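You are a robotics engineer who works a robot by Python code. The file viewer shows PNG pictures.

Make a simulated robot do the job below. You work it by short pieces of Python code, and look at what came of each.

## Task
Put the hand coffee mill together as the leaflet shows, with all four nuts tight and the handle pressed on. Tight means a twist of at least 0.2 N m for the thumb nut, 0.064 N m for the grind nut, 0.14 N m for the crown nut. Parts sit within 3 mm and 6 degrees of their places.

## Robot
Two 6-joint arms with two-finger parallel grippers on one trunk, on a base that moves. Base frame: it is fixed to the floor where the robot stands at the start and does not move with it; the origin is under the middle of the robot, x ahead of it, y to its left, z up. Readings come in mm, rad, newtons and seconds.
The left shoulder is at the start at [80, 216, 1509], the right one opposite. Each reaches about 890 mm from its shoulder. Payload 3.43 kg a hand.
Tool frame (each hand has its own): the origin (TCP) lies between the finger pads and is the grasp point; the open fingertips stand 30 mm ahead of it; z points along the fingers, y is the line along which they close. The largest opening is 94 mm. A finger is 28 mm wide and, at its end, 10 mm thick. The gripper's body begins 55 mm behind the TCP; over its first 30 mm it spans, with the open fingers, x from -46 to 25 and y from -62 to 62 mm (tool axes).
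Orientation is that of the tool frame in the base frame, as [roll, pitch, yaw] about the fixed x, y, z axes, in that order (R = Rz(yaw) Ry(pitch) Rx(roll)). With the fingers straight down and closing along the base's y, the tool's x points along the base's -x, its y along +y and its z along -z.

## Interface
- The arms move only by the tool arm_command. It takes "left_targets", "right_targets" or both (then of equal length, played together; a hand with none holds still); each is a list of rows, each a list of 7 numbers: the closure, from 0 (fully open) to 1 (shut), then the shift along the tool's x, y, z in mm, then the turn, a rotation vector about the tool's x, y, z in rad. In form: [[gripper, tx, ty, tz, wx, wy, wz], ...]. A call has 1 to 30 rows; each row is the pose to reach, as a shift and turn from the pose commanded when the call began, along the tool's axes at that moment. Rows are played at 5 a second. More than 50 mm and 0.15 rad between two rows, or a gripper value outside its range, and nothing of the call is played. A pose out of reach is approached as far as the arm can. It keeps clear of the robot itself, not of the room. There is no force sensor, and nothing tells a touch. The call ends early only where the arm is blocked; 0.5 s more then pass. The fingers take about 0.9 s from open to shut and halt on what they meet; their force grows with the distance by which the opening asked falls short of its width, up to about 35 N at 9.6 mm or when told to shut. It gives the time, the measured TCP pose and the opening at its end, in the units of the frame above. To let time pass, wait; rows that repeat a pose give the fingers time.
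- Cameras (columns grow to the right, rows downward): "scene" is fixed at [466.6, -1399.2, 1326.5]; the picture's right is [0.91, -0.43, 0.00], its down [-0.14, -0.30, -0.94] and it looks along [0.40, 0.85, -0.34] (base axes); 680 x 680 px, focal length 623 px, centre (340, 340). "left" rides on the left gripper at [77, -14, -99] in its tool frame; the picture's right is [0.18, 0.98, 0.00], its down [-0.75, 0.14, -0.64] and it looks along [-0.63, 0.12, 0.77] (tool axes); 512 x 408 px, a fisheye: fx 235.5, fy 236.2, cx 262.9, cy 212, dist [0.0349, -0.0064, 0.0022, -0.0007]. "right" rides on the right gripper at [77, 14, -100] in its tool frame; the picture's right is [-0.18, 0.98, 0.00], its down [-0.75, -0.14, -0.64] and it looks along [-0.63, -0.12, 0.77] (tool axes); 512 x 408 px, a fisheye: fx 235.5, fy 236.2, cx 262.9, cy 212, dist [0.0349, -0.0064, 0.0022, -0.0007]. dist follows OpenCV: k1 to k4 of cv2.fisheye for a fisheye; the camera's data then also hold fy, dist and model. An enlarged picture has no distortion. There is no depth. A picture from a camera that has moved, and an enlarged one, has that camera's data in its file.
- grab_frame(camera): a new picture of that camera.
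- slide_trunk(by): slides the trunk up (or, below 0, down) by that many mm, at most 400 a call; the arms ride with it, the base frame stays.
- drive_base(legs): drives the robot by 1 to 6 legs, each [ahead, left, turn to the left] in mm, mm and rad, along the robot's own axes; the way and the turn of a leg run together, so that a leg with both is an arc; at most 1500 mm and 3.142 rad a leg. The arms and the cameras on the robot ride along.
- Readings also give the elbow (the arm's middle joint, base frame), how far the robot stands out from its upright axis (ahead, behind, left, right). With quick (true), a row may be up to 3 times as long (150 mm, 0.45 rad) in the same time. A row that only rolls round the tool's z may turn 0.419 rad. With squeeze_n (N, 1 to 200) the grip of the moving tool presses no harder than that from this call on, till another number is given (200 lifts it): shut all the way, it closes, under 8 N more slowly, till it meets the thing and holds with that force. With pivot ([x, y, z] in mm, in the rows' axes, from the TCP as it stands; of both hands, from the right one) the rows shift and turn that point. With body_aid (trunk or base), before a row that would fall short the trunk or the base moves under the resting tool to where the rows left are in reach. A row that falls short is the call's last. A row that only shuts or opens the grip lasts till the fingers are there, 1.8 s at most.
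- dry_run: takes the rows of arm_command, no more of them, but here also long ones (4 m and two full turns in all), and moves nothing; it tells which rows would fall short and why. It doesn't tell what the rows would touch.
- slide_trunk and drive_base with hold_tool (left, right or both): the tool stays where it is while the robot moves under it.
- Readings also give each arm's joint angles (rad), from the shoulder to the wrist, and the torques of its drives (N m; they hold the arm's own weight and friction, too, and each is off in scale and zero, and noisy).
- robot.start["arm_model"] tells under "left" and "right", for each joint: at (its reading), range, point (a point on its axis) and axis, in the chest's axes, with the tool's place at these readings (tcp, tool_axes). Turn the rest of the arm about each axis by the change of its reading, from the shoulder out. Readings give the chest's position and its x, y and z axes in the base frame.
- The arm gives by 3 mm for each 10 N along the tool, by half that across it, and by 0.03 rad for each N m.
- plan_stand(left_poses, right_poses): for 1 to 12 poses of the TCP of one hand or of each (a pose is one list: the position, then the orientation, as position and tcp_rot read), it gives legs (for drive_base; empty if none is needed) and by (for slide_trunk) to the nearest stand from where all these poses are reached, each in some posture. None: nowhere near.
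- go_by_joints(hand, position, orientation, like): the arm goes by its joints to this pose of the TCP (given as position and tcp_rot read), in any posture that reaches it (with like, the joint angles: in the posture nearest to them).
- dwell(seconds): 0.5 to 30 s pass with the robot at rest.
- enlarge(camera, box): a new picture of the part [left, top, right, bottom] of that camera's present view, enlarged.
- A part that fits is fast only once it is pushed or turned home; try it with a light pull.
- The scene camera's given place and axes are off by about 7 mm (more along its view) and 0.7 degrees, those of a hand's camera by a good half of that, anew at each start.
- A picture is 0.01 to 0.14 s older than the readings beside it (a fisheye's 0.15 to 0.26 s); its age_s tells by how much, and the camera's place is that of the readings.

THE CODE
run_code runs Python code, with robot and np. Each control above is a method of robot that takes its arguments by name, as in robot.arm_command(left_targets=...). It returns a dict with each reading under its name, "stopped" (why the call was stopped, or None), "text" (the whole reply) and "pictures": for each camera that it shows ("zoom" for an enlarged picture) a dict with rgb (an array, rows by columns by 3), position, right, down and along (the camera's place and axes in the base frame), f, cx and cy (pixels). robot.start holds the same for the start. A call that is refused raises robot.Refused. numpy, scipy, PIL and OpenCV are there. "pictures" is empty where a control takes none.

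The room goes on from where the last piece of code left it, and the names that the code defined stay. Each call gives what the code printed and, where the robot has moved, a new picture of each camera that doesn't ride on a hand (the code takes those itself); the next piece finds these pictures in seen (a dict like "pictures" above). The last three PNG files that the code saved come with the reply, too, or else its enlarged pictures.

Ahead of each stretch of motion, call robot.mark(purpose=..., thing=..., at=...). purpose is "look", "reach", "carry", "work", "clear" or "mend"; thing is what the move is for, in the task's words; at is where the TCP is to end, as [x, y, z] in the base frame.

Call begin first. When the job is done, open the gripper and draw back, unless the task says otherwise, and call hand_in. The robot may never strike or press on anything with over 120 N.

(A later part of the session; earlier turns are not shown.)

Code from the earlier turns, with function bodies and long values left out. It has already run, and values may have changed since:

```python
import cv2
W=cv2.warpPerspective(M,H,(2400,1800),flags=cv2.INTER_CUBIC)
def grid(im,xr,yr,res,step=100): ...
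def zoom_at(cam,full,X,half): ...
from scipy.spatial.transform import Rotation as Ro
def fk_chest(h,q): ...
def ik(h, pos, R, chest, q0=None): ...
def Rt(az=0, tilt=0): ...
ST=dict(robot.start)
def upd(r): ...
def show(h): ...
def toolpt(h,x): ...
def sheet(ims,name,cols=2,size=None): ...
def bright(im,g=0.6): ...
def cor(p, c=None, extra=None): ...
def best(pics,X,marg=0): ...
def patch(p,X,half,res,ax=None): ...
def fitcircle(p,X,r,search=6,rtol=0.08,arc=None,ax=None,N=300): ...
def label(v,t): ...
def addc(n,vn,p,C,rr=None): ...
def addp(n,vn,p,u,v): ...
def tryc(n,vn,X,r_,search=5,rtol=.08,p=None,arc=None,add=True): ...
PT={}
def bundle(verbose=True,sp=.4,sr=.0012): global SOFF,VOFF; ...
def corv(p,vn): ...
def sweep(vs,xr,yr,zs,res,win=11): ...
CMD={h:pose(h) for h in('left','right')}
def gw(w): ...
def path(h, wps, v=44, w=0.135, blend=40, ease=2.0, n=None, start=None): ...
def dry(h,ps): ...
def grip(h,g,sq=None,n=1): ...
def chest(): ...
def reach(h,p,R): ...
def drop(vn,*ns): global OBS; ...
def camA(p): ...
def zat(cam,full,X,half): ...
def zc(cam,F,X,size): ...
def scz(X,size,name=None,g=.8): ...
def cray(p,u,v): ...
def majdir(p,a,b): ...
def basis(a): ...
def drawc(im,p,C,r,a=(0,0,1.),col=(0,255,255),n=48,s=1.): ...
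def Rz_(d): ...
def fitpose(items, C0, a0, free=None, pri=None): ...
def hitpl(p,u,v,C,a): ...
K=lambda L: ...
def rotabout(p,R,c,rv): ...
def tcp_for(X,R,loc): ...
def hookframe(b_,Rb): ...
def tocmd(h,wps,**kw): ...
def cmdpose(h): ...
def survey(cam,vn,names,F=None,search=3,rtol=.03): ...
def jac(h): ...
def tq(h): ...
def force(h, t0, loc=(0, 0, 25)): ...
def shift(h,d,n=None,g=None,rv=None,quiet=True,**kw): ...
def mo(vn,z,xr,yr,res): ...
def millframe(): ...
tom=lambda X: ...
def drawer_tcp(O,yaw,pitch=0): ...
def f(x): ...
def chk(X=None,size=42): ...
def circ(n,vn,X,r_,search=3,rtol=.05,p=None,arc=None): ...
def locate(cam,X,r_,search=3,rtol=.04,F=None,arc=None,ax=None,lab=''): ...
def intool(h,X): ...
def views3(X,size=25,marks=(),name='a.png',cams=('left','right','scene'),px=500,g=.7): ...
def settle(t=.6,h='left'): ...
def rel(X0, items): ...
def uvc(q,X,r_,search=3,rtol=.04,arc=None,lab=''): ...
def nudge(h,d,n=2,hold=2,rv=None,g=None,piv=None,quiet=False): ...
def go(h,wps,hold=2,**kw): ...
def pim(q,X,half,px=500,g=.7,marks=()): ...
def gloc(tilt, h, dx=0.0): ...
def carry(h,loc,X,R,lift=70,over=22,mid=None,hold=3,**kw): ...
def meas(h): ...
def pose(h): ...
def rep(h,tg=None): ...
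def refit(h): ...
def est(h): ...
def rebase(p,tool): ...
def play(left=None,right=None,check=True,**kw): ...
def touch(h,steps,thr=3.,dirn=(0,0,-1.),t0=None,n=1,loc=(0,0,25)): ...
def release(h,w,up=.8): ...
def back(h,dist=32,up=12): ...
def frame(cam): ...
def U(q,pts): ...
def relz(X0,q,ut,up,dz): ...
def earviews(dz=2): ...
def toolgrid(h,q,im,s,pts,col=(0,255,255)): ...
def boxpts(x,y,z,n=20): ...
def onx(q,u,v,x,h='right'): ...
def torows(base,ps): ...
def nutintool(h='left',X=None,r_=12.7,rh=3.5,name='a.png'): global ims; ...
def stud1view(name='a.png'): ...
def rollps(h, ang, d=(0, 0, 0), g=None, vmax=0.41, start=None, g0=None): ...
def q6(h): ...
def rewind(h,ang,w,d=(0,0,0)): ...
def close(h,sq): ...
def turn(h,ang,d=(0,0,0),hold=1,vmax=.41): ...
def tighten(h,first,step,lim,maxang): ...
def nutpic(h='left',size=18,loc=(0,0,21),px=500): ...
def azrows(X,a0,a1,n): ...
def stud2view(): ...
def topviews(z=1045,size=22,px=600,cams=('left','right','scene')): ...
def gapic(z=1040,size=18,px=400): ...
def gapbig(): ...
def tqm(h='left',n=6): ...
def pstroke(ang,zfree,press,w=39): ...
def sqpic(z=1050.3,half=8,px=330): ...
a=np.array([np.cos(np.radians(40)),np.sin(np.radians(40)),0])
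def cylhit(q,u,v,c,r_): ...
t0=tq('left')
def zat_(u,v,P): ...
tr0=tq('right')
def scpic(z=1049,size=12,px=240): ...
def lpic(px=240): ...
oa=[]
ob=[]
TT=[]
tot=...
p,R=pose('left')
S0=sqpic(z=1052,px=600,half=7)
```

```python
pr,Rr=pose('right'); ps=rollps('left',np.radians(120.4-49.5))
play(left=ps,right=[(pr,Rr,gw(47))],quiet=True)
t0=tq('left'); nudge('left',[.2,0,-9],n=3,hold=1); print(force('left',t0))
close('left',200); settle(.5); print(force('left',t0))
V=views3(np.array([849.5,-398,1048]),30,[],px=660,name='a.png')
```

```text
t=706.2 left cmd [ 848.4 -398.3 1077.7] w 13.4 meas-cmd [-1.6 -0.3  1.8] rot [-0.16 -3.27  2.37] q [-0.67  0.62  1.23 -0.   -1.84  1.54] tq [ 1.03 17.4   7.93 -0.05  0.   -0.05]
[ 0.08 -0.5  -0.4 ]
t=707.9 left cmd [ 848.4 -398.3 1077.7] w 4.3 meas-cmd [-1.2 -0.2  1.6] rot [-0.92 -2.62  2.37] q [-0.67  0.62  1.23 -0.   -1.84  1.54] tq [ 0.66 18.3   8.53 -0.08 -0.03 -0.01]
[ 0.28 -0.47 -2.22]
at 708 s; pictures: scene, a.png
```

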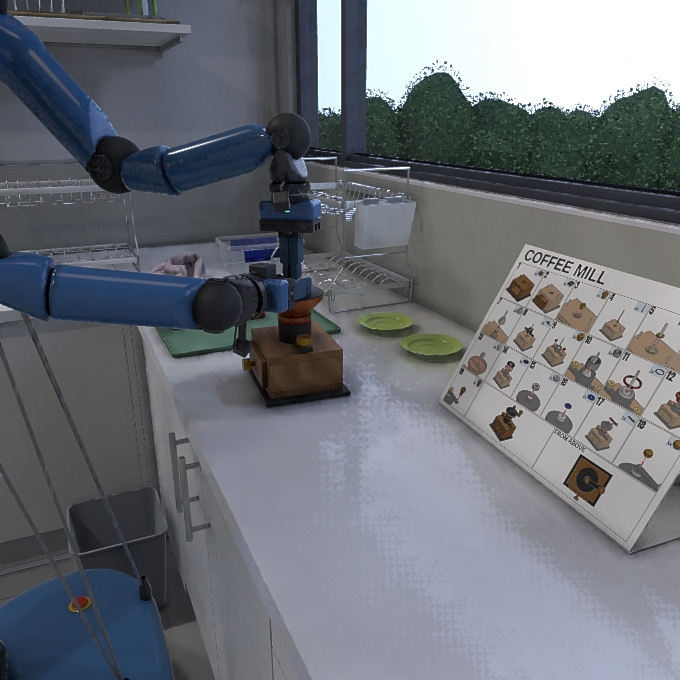

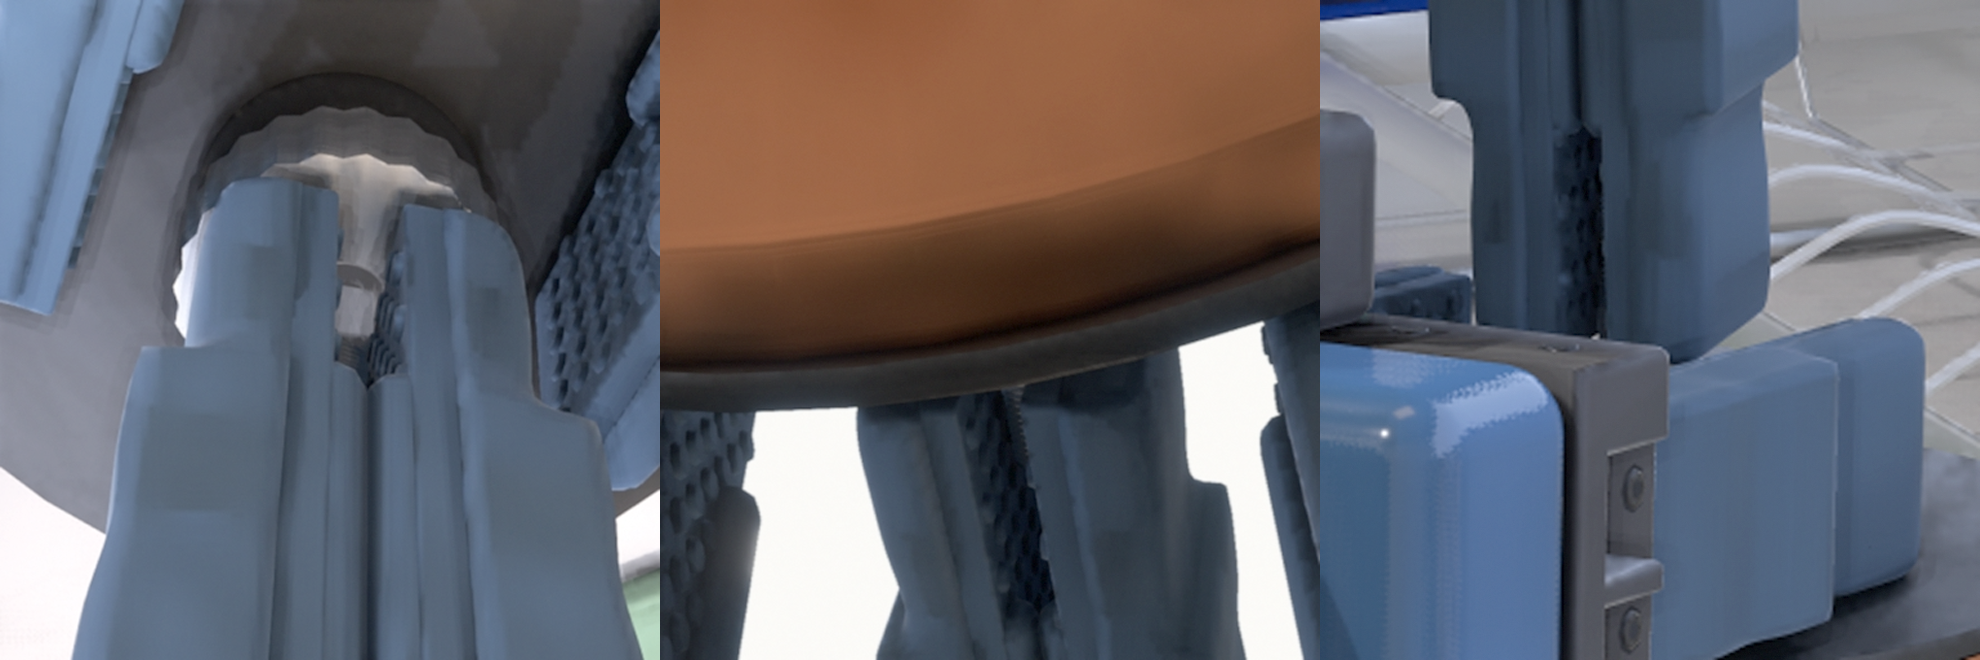

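```python
def ratchet(backdeg,fwd=30):
    play(left=rollps('left',np.radians(backdeg)),quiet=True); tb=tq('left')[-1]
    close('right',18); im=[lpic(330)]; T=[]
    for j in range(2):
        play(left=rollps('left',-np.radians(fwd/2)),quiet=True); T.append(tq('left')[-1])
        e=Ro.from_matrix(meas('left')[1]@CMD['left'][1].T).as_rotvec()[2]
        print(f'  tq6 {T[-1]:.2f} (back {tb:.2f}) lag {e*1000:.0f} w {ST["left_width"]} rw {ST["right_width"]} F',force('left',t0))
    im.append(lpic(330)); return im
o=ratchet(24.5)
V=views3(np.array([849.5,-398,1048]),30,[],px=660,name='b.png'); sheet(o,'a.png',2)
```

```text
tq6 0.15 (back -0.03) lag -6 w 4.3 rw 29.3 F [ 0.05 -0.38 -2.28]
  tq6 0.33 (back -0.03) lag -11 w 4.5 rw 29.4 F [-0.23 -0.26 -2.06]
at 713 s; pictures: scene, b.png, a.png
```

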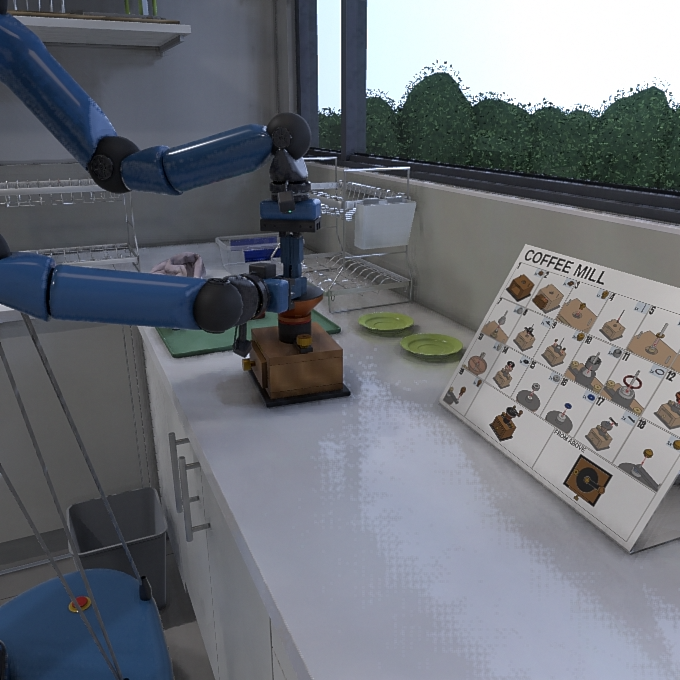

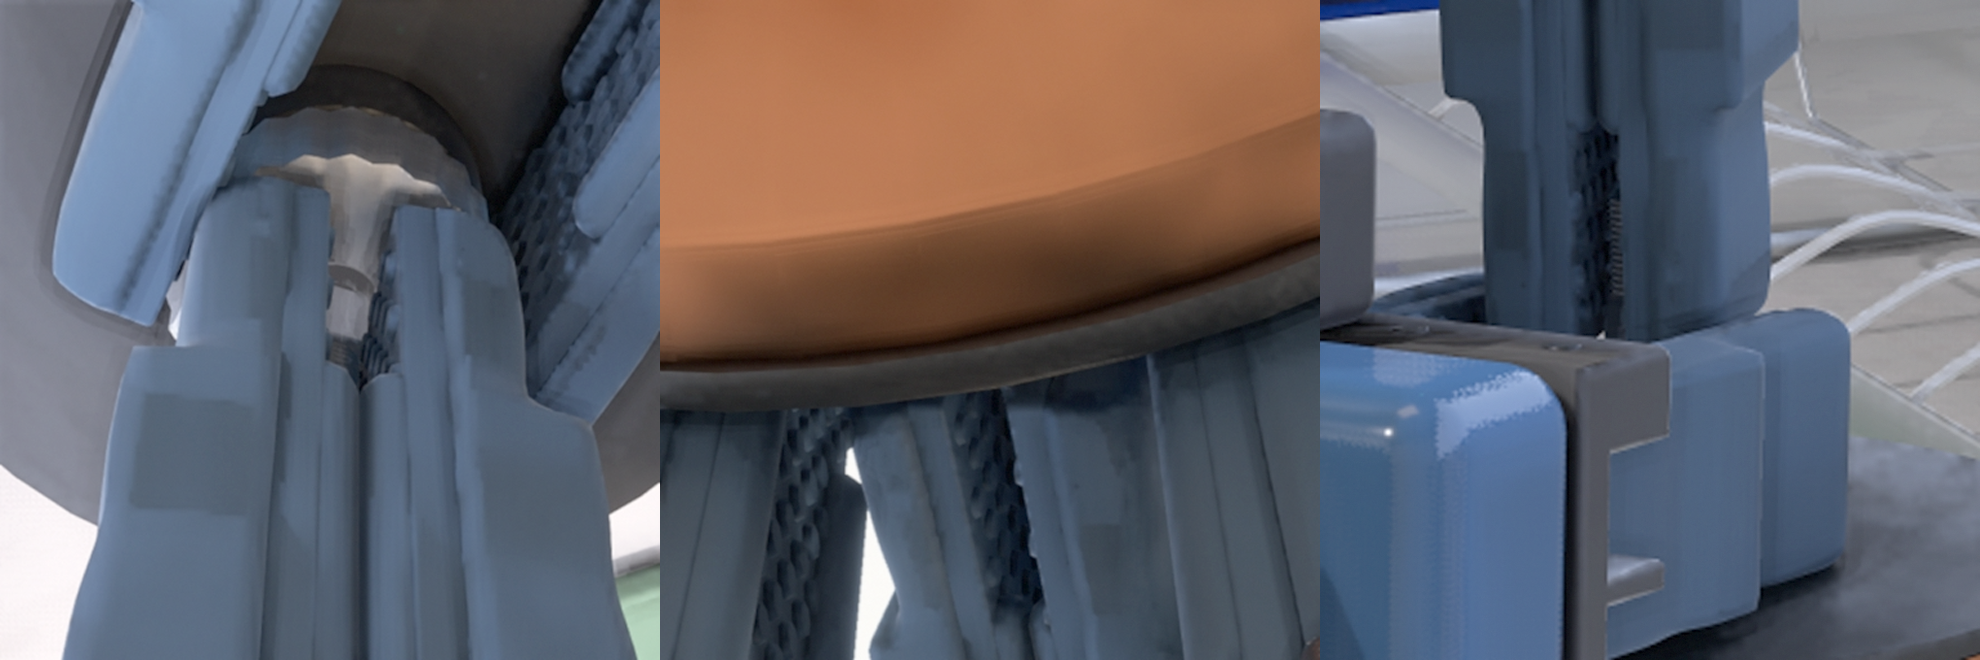

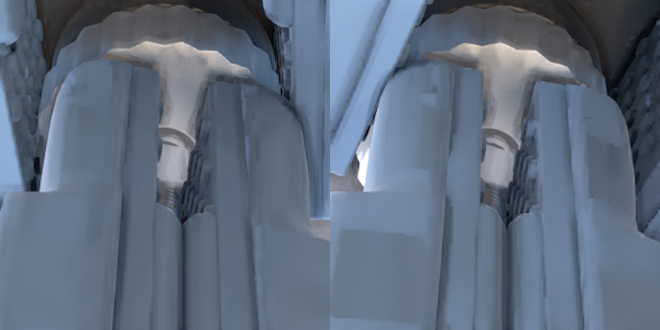

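```python
pr,Rr=pose('right')
robot.mark(purpose='clear',thing='grind nut',at=[735,-510,1062])
play(right=[(pr+[0,0,.5],Rr,gw(46))],quiet=True,squeeze_n=30)
OBS=(np.array([735.,-510,1062]),Rt(51,58))
psr=path('right',[(pr-a*45+[0,0,8],Rr,gw(50)),(OBS[0],OBS[1],gw(76))],v=30,blend=20)
pl,Rl=pose('left'); psl=[(pl,Rl,1.)]*3+rollps('left',-np.radians(29.))
play(right=psr,left=psl)
play(left=[(pl,pose('left')[1],gw(14))],quiet=True); settle(.5)
S0=sqpic(z=1052,px=500,half=7)
V=views3(np.array([849.5,-398,1042]),24,[],px=500,name='b.png'); sheet([S0],'a.png',1)
```

```text
t=716.3 left cmd [ 848.4 -398.3 1077.7] w 4.4 meas-cmd [ 0.1  0.2 -0.4] rot [-2.26 -2.37  3.23] q [-0.67  0.62  1.22  0.   -1.84  2.14] tq [ 0.52 18.39  8.39 -0.05 -0.02 -0.01]
t=716.3 right cmd [ 735. -510. 1062.] w 76.3 meas-cmd [-0.1 -1.8  1.1] rot [-4.2  -3.15 -2.66] q [ 0.65 -0.24  2.    1.02 -1.64 -1.4 ] tq [-0.05  4.85  7.28  1.    0.19 -0.01]
t=718.4 left cmd [ 848.4 -398.3 1077.7] w 14.2 meas-cmd [0.5 1.2 0.4] rot [-2.26 -2.37  3.23] q [-0.67  0.62  1.22  0.   -1.84  2.14] tq [ 0.44 17.72  7.92 -0.04 -0.01 -0.01]
at 718 s; pictures: scene, b.png, a.png
```

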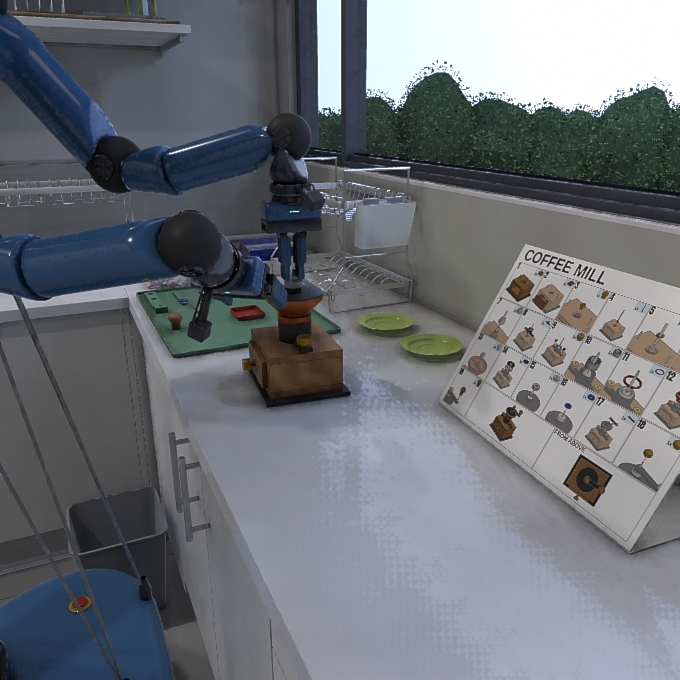

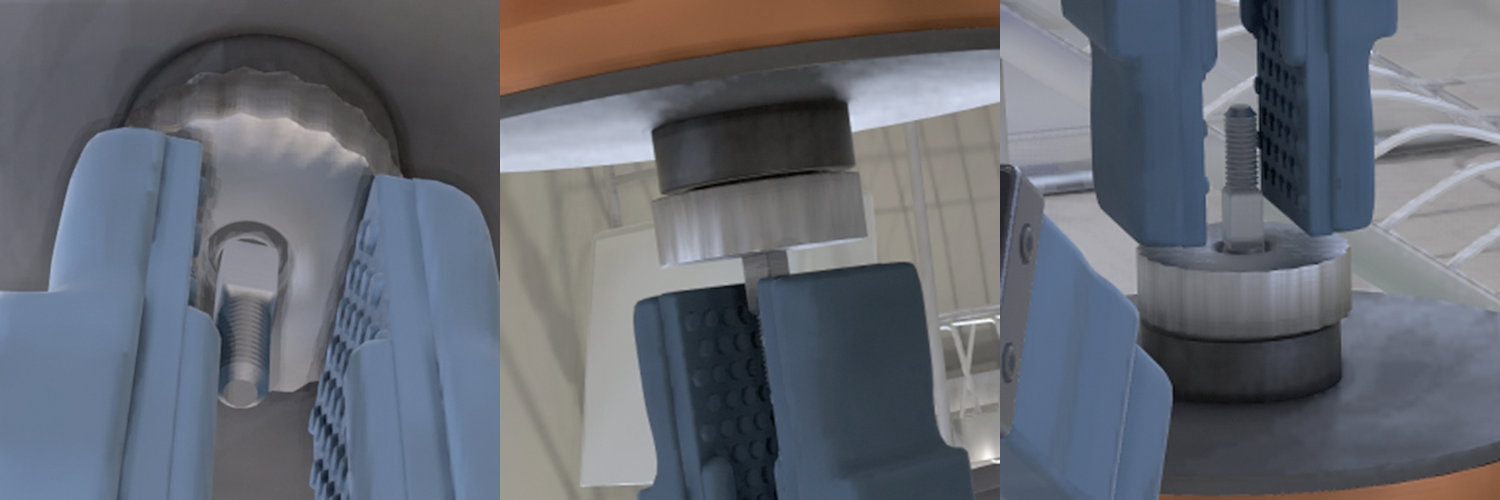

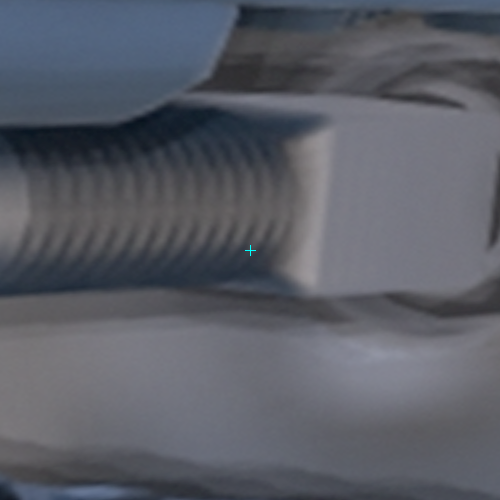

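```python
from PIL import Image
print(W.shape)
Image.fromarray(W[800:1600]).save('leaf.png')
```

```text
(1800, 2400, 3)
at 718 s; pictures: none, as the robot has not moved
```

```python
Image.fromarray(W[800:1200,0:1200]).resize((1800,600)).save('l1.png')
Image.fromarray(W[800:1200,1200:2400]).resize((1800,600)).save('l2.png')
Image.fromarray(W[1200:1800,0:1800]).save('l3.png')
```

```text
at 718 s; pictures: l1.png, l2.png, l3.png
```

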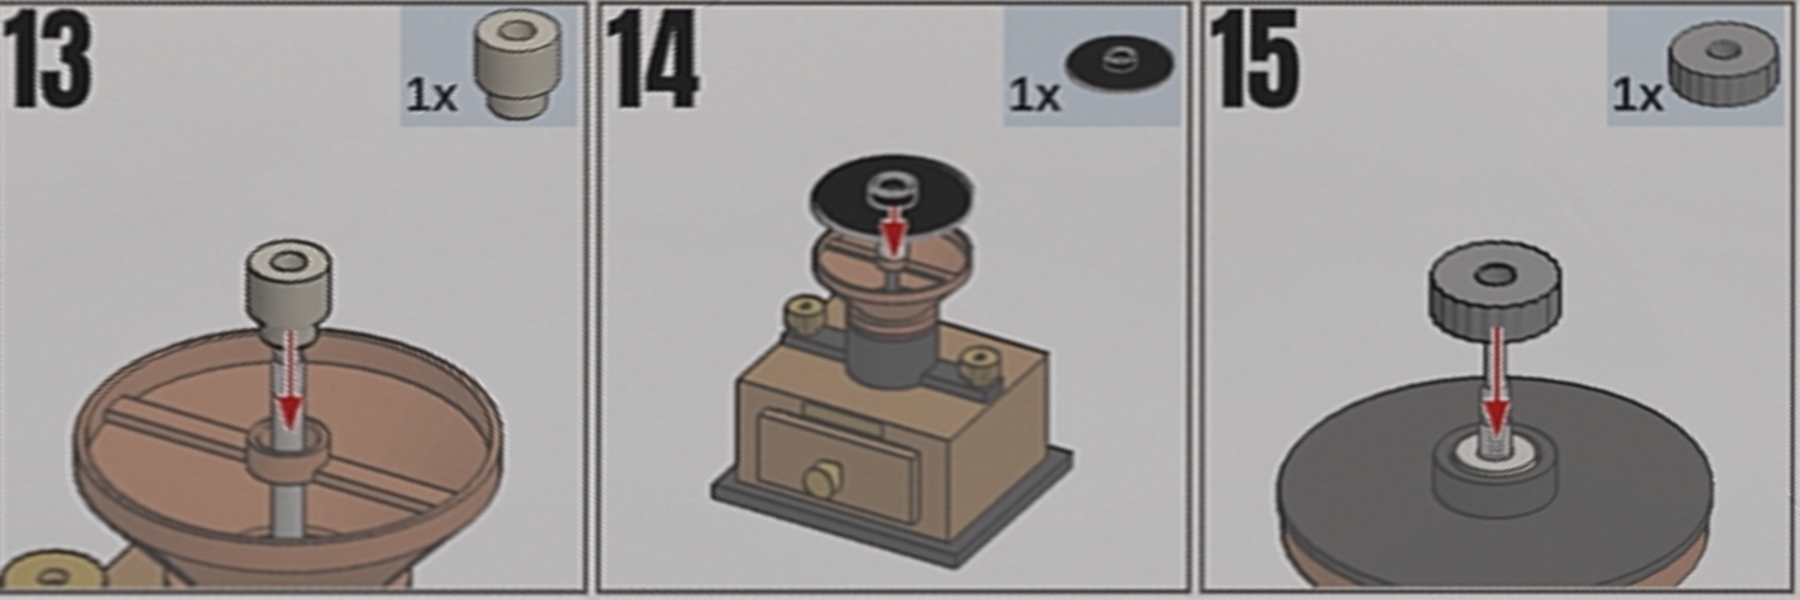

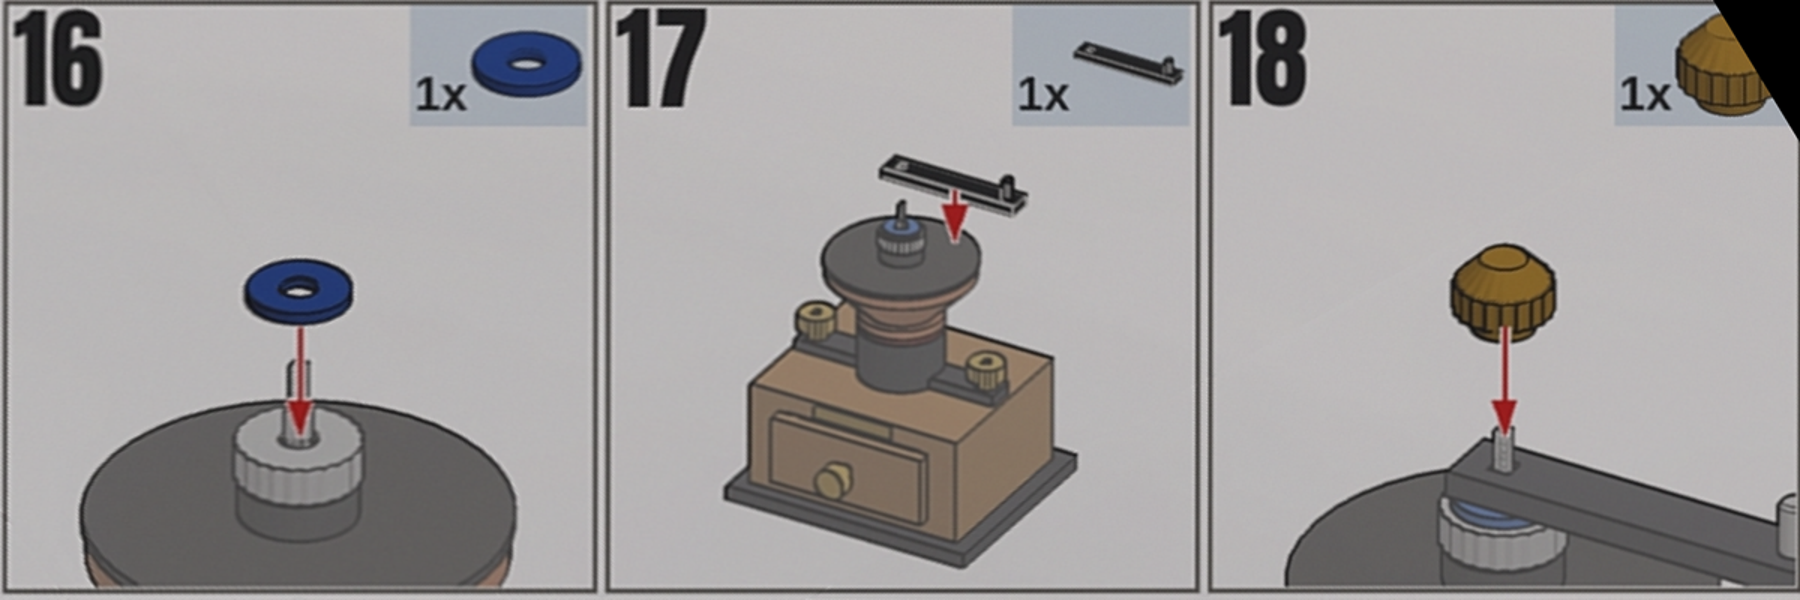

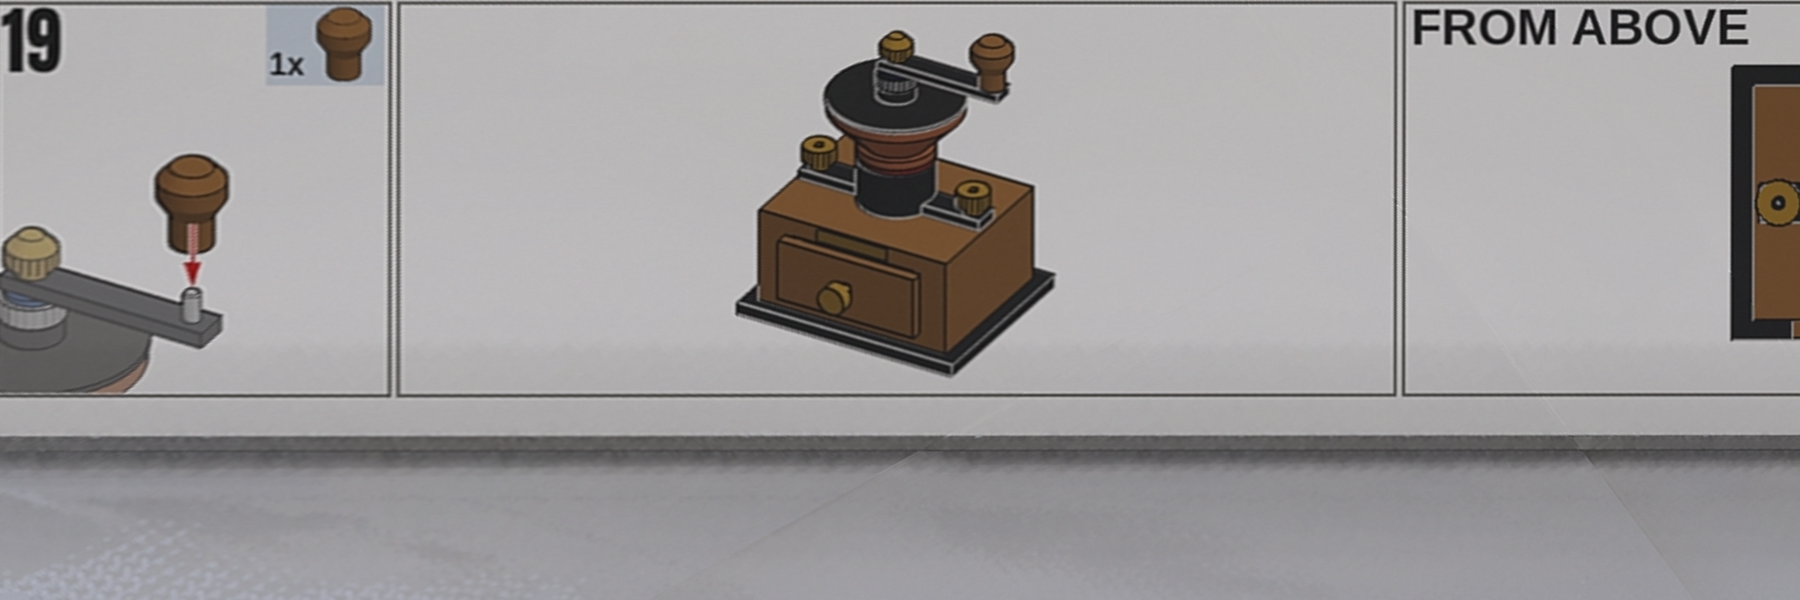

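```python
Image.fromarray(W[1200:1620,1400:2400]).resize((1500,630)).save('l1.png')
Fs=frame('scene'); Fl=frame('left'); Fr=frame('right')
sheet([Fs['rgb'],Fl['rgb'],Fr['rgb']],'a.png',3)
Image.fromarray(bright(scz([800,150,865],200)['rgb'],.8)).save('b.png')
rep('left'); rep('right'); print(ST['text'] if 'text' in ST else ST.keys())
```

```text
t=718.4 left cmd [ 848.4 -398.3 1077.7] w 14.2 meas-cmd [0.5 1.2 0.4] rot [-2.26 -2.37  3.23] q [-0.67  0.62  1.22  0.   -1.84  2.14] tq [ 0.44 17.72  7.92 -0.04 -0.01 -0.01]
t=718.4 right cmd [ 735. -510. 1062.] w 76.3 meas-cmd [-0.3 -1.8  1.2] rot [-4.2  -3.15 -2.66] q [ 0.65 -0.24  2.    1.02 -1.64 -1.4 ] tq [ 0.08  4.53  7.23  0.99  0.19 -0.04]
time: 0.0
left_position: [574.7, 277.3, 1098.0]
left_tcp_rot: [3.141, 0.002, 3.142]
left_width: 94.2
left_joint angles: [0.124, 0.464, 0.0, 1.548, 0.0, -2.011, -0.124]
left_joint torques: [0.37, 14.81, 0.25, 7.56, -0.06, -0.05, 0.02]
left_elbow: [273.2, 239.7, 1198.5]
right_position: [435.4, -150.1, 1000.1]
right_tcp_rot: [3.141, 0.0, 3.14]
right_width: 93.8
right_joint angles: [-0.183, 0.028, 0.0, 1.841, 0.0, -1.868, 0.185]
right_joint torques: [-0.08, 9.52, 0.24, 6.94, -0.05, -0.03, -0.03]
right_elbow: [127.4, -208.5, 1146.8]
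trunk travel left (down, up): [-840.0, 0.0]
robot x, y, heading: [-5.5, -0.1, 0.001]
stands out: [621.0, 332.0, 339.0, 304.0]
chest position: [0.8, 0.1, 1508.4]
chest axes: [[1.0, 0.0, -0.0002], [0.0, 1.0, 0.0], [0.0002, 0.0, 1.0]]
at 718 s; pictures: l1.png, b.png
```

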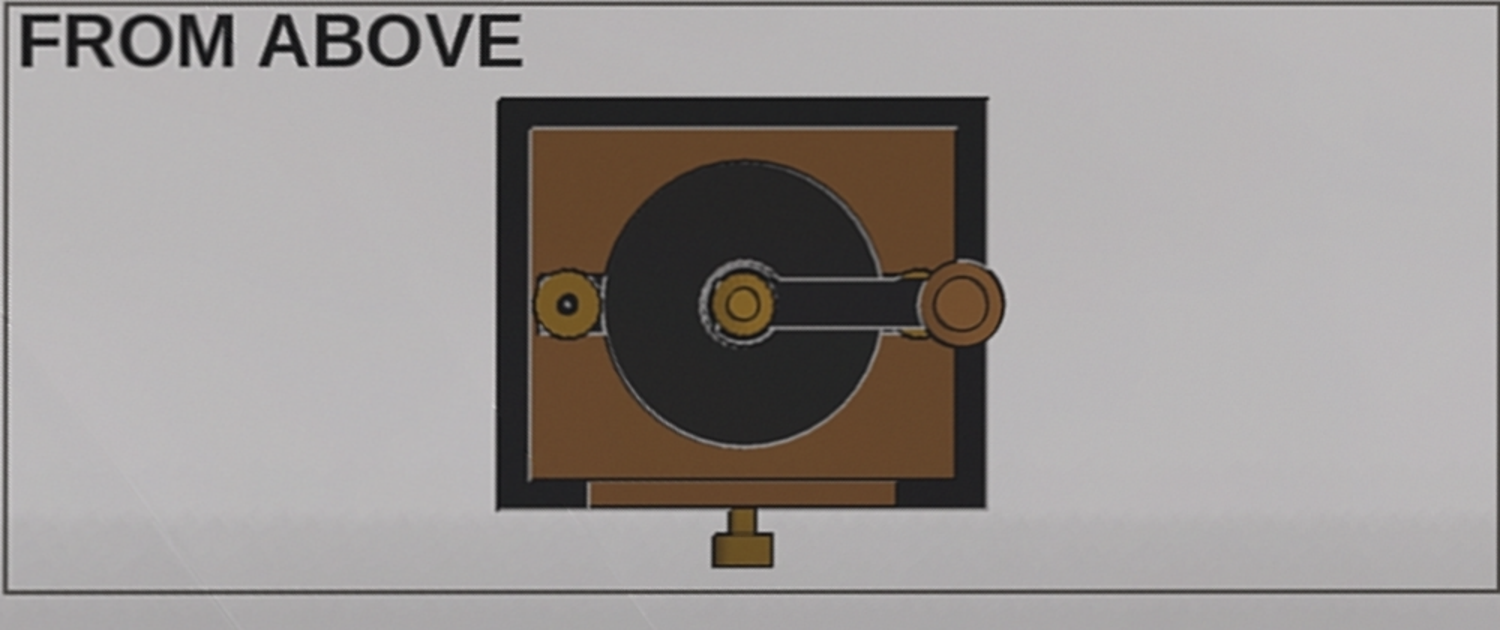

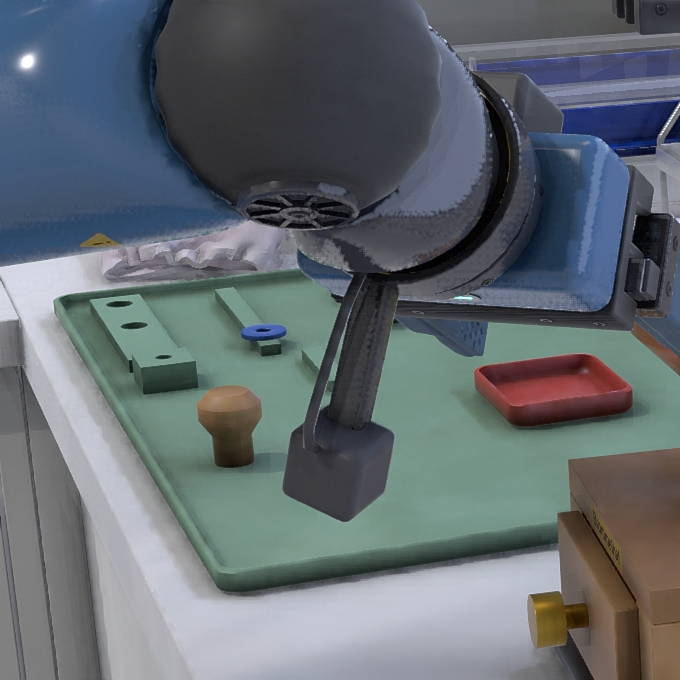

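View a.png

```text
The path a.png is not an absolute path, it should start with `/`. Maybe you meant /a.png?
```

```python
sheet([Fs['rgb'],np.vstack([Fl['rgb'],Fr['rgb']])],'a.png',2)
print({k:v for k,v in ST.items() if k not in('text','pictures')})
print(chest())
for p,R in [((848.4,-398.3,1102),Rt(84,0)),((868,-300,1100),Rt(85,0)),((850,-100,1015),Rt(88,0)),((775,150,950),Rt(90,0)),((765.6,192.7,890),Rt(90,0)),((845,250,893),Rt(90,0)),((880,252,893),Rt(90,0)),((703,-6,900),Rt(90,0))]:
    print(p,reach('left',np.array(p,float),R))
print([k for k in PT] if isinstance(PT,dict) else type(PT))
```

```text
{'stopped': None, 'time': 718.4, 'left_position': [848.9, -397.1, 1078.1], 'left_tcp_rot': [-3.139, -0.002, -1.672], 'left_width': 14.2, 'left_joint angles': [-0.668, 0.618, 0.0, 1.22, 0.0, -1.836, 2.14], 'left_joint torques': [0.44, 17.72, 0.22, 7.92, -0.04, -0.01, -0.01], 'left_elbow': [599.7, -200.1, 1232.5], 'right_position': [734.7, -511.8, 1063.2], 'right_tcp_rot': [-3.132, 1.011, -2.246], 'right_width': 76.3, 'right_joint angles': [0.648, -0.239, 0.0, 2.0, 1.016, -1.641, -1.395], 'right_joint torques': [0.08, 4.53, 0.11, 7.23, 0.99, 0.19, -0.04], 'right_elbow': [369.1, -451.8, 1149.1], 'trunk travel left (down, up)': [-840.0, 0.0], 'robot x, y, heading': [329.8, -265.9, -0.006], 'stands out': [570.0, 371.0, 362.0, 444.0], 'chest position': [330.2, -268.0, 1508.7], 'chest axes': [[1.0, -0.0033, -0.0002], [0.0033, 1.0, 0.0001], [0.0002, -0.0001, 1.0]], 'arm_model': {'left': {'at': [0.12339, 0.46496, 0.0, 1.54723, 0.0, -2.0101, -0.12339], 'range': [[-1.8675, 1.8675], [-1.15192, 2.16421], [0.0, 0.0], [0.03491, 2.56563], [-2.86234, 2.86234], [-2.00713, 2.00713], [-3.00197, 3.00197]], 'point': [[79.6, 215.6, 102.1], [79.7, 215.6, 0.2], [128.1, 221.6, -96.9], [273.8,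 239.7, -307.1], [380.7, 252.9, -297.1], [574.4, 277.0, -204.8], [574.6, 277.0, -274.8]], 'axis': [[-0.0002, 0.0, 1.0], [0.1231, -0.9924, 0.0], [0.0, 0.0, 0.0], [0.1231, -0.9924, 0.0], [-0.8972, -0.1113, -0.4274], [0.1231, -0.9924, 0.0], [-0.0023, -0.0003, 1.0]], 'slides': [False, False, False, False, False, False, False], 'tcp': [574.9, 277.0, -409.8], 'tool_axes': [[-1.0, 0.0, -0.0023], [0.0, 1.0, 0.0003], [0.0023, 0.0003, -1.0]]}, 'right': {'at': [-0.18361, 0.0274, 0.0, 1.84062, 0.00035, -1.86768, 0.18431], 'range': [[-1.8675, 1.8675], [-1.15192, 2.16421], [0.0, 0.0], [0.03491, 2.56563], [-2.86234, 2.86234], [-2.00713, 2.00713], [-3.00197, 3.00197]], 'point': [[79.6, -215.7, 102.1], [79.7, -215.7, 0.2], [82.6, -215.1, -108.5], [125.9, -207.1, -361.1], [232.1, -187.4, -366.7], [435.1, -149.7, -303.4], [435.1, -149.7, -373.4]], 'axis': [[0.0002, 0.0, -1.0], [0.1825, -0.9832, 0.0], [0.0, 0.0, 0.0], [0.1825, -0.9832, 0.0], [0.94, 0.1745, 0.2931], [0.1826, -0.9832, -0.0002], [0.0004, 0.0003, -1.0]], 'slides': [False, False, False, False, False, False, False], 'tcp': [435.2, -149.6, -508.4], 'tool_axes': [[-1.0, 0.0007, -0.0004], [0.0007, 1.0, 0.0003], [0.0004, 0.0003, -1.0]]}}, "left joints allow a turn about the tool's z of": [5.061, -0.873], "right joints allow a turn about the tool's z of": [4.363, -1.571], 'taken': '', 'right hand out of reach, approached as far as the arm can': "row 3 (row 3: the arm would meet the robot's body; short by 10.0 mm and 0.052 rad)"}
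(330.2, -268.0, 1508.7, -0.006)
(848.4, -398.3, 1102) (array([-0.66,  0.63,  0.  ,  1.27,  0.  , -1.9 ,  2.13]), 0.0)
(868, -300, 1100) (array([-0.49,  0.52,  0.  ,  1.45,  0.  , -1.98,  1.98]), 0.0)
(850, -100, 1015) (array([-0.1 ,  0.25,  0.  ,  1.6 ,  0.  , -1.85,  1.64]), 0.0)
(775, 150, 950) (array([ 0.51,  0.17,  0.  ,  1.51, -0.  , -1.68,  1.06]), 0.0)
(765.6, 192.7, 890) (array([ 0.61,  0.23,  0.  ,  1.24, -0.  , -1.47,  0.96]), 0.0)
(845, 250, 893) (array([ 0.62,  0.62,  0.  ,  0.63, -0.  , -1.24,  0.96]), 0.0)
(880, 252, 893) (array([ 0.58,  0.83,  0.  ,  0.22, -0.  , -1.02,  0.99]), 7.7)
(703, -6, 900) (array([ 0.17, -0.16,  0.  ,  1.72,  0.  , -1.56,  1.41]), 0.0)
['bFL', 'bFR', 'boss', 'cone', 'earR', 'gasket', 'hole1', 'hole2', 'housing', 'lid', 'mBL', 'mFL', 'mFR', 'mhole', 'ring', 'stud1', 'stud2', 'washer', 'white', 'blue', 'bush', 'crowntop', 'nutA', 'nutB']
at 718 s; pictures: a.png
```

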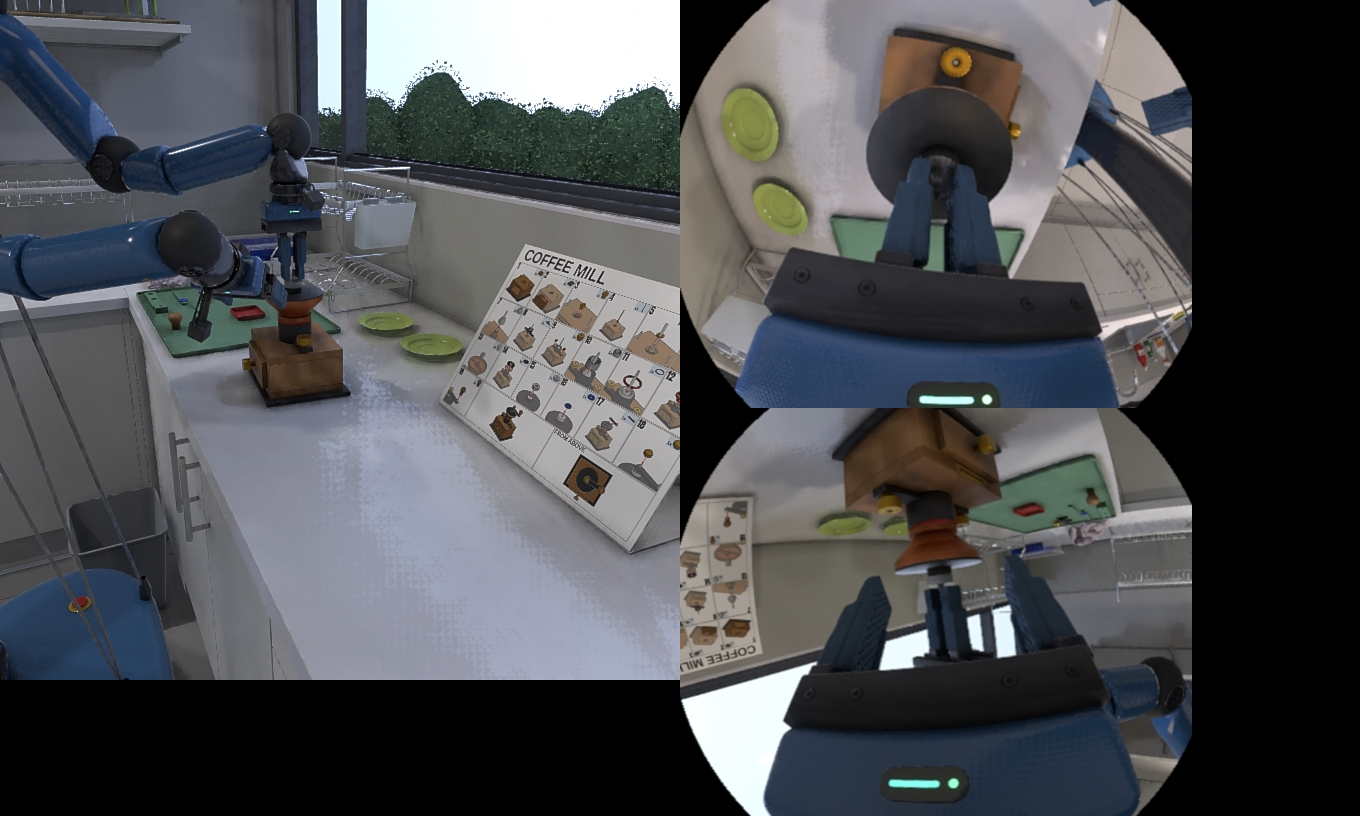

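```python
BW=np.array([765.6,192.7,863.7])
robot.mark(purpose='reach',thing='blue washer',at=[765.6,192.7,889.7])
R90=Rt(90,0)
go('left',[((848.4,-398.3,1104),None,gw(24)),((868,-300,1098),Rt(85,0),gw(36)),((850,-100,1020),Rt(88,0),gw(44)),((772,170,950),R90,gw(44)),((765.6,192.7,915),R90,gw(44))],hold=2,blend=30)
ims=[]
F=frame('left')
C1=locate('left',BW,13,F=F); C2=locate('left',BW,4.4,F=F,rtol=.15)
p=zc('left',F,BW,30)
ps=scz(BW,25)
sheet([cv2.resize(bright(p['rgb'],.7),(600,600),interpolation=cv2.INTER_CUBIC),np.vstack(ims),cv2.resize(bright(ps['rgb'],.7),(600,600),interpolation=cv2.INTER_CUBIC)],'a.png',3)
Image.fromarray(F['rgb']).resize((1024,816)).save('b.png')
print(C1,C2)
```

```text
t=722.4 left cmd [765.6 192.7 915. ] w 43.4 meas-cmd [ 2.6  0.9 -1. ] rot [ 0.99 -3.59 -3.21] q [ 0.61  0.21  1.33  0.   -1.54  0.96] tq [ 0.15 11.    7.97 -0.13  0.07 -0.02]
[764.73 192.75 863.7 ] [764.8  192.51 863.7 ]
at 723 s; pictures: scene, a.png, b.png
```

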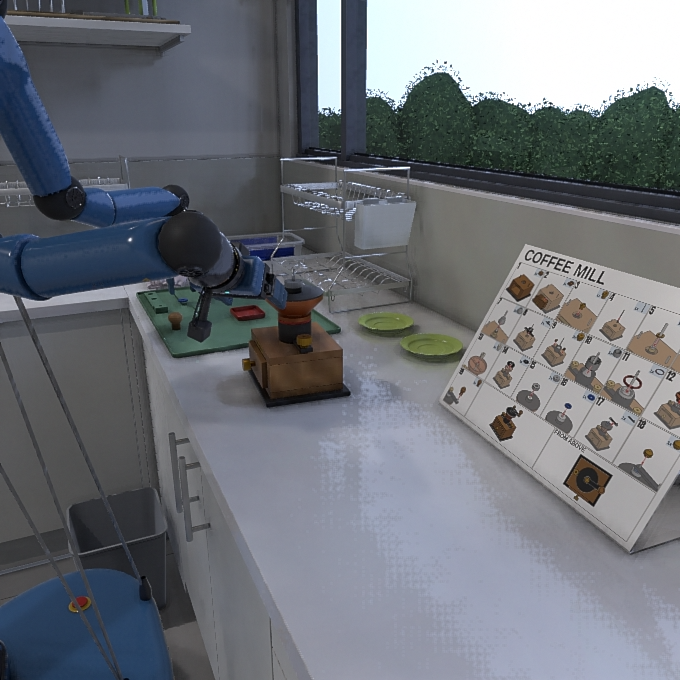

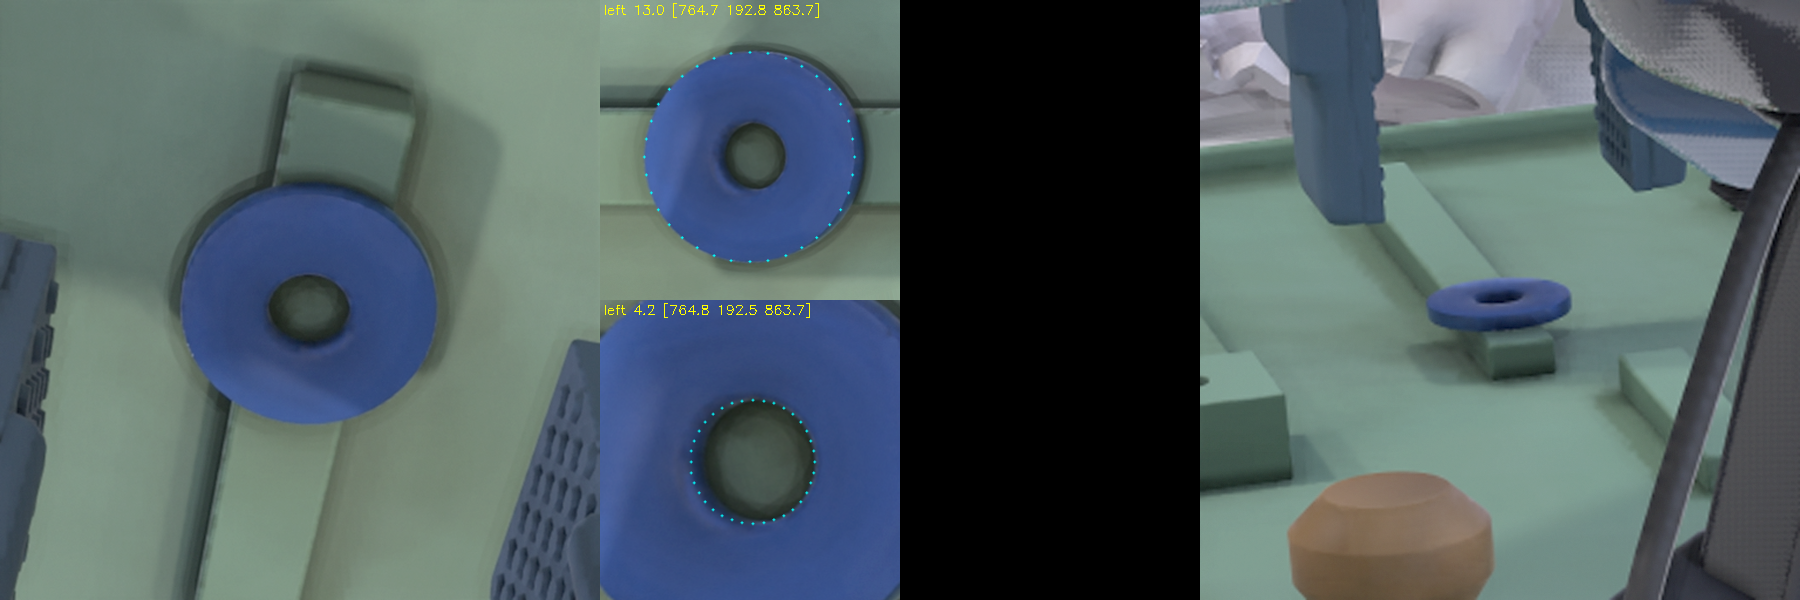

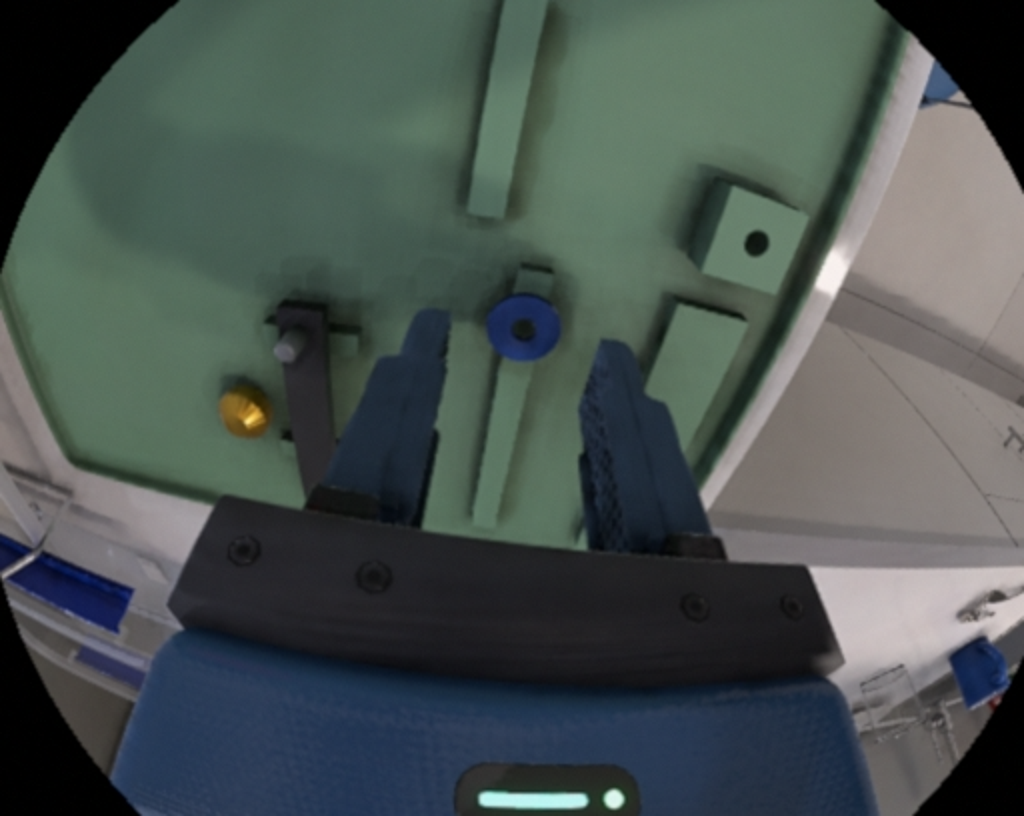

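```python
CK={}
CK['a']=zc('left',F,np.array([845,225,868.]),45); CK['a_cr']=zc('left',F,np.array([879.6,252.1,865.]),20)
BW=np.array([764.75,192.6,863.7])
go('left',[((BW[0],BW[1],888.9),R90,gw(37))],hold=1,v=20)
close('left',12); settle(.5)
ims=[]; F=frame('left')
C1=locate('left',BW,13,F=F); C2=locate('left',BW,4.2,F=F,rtol=.15)
p=zc('left',F,BW,22); ps=scz(BW,25)
sheet([cv2.resize(bright(p['rgb'],.7),(600,600),interpolation=cv2.INTER_CUBIC),np.vstack(ims),cv2.resize(bright(ps['rgb'],.7),(600,600),interpolation=cv2.INTER_CUBIC)],'a.png',3)
print(intool('left',C1),intool('left',C2))
sheet([bright(CK['a']['rgb'],.6),bright(CK['a_cr']['rgb'],.7)],'b.png',2,size=700)
```

```text
t=724.5 left cmd [764.75 192.6  888.9 ] w 37.4 meas-cmd [ 0.45  1.2  -1.3 ] rot [ 2.   -5.59 -1.21] q [ 0.61  0.23  1.24  0.   -1.46  0.96] tq [ 0.   11.64  7.7  -0.05  0.08  0.05]
t=727.2 left cmd [764.75 192.6  888.9 ] w 25.2 meas-cmd [ 0.55  0.7  -1.4 ] rot [ 1.99 -5.6  -4.21] q [ 0.61  0.23  1.24  0.   -1.46  0.96] tq [ 0.38 11.04  7.58 -0.03  0.01 -0.02]
[ 1.18 -0.52 25.2 ] [ 0.97 -0.49 25.2 ]
at 731 s; pictures: scene, a.png, b.png
```

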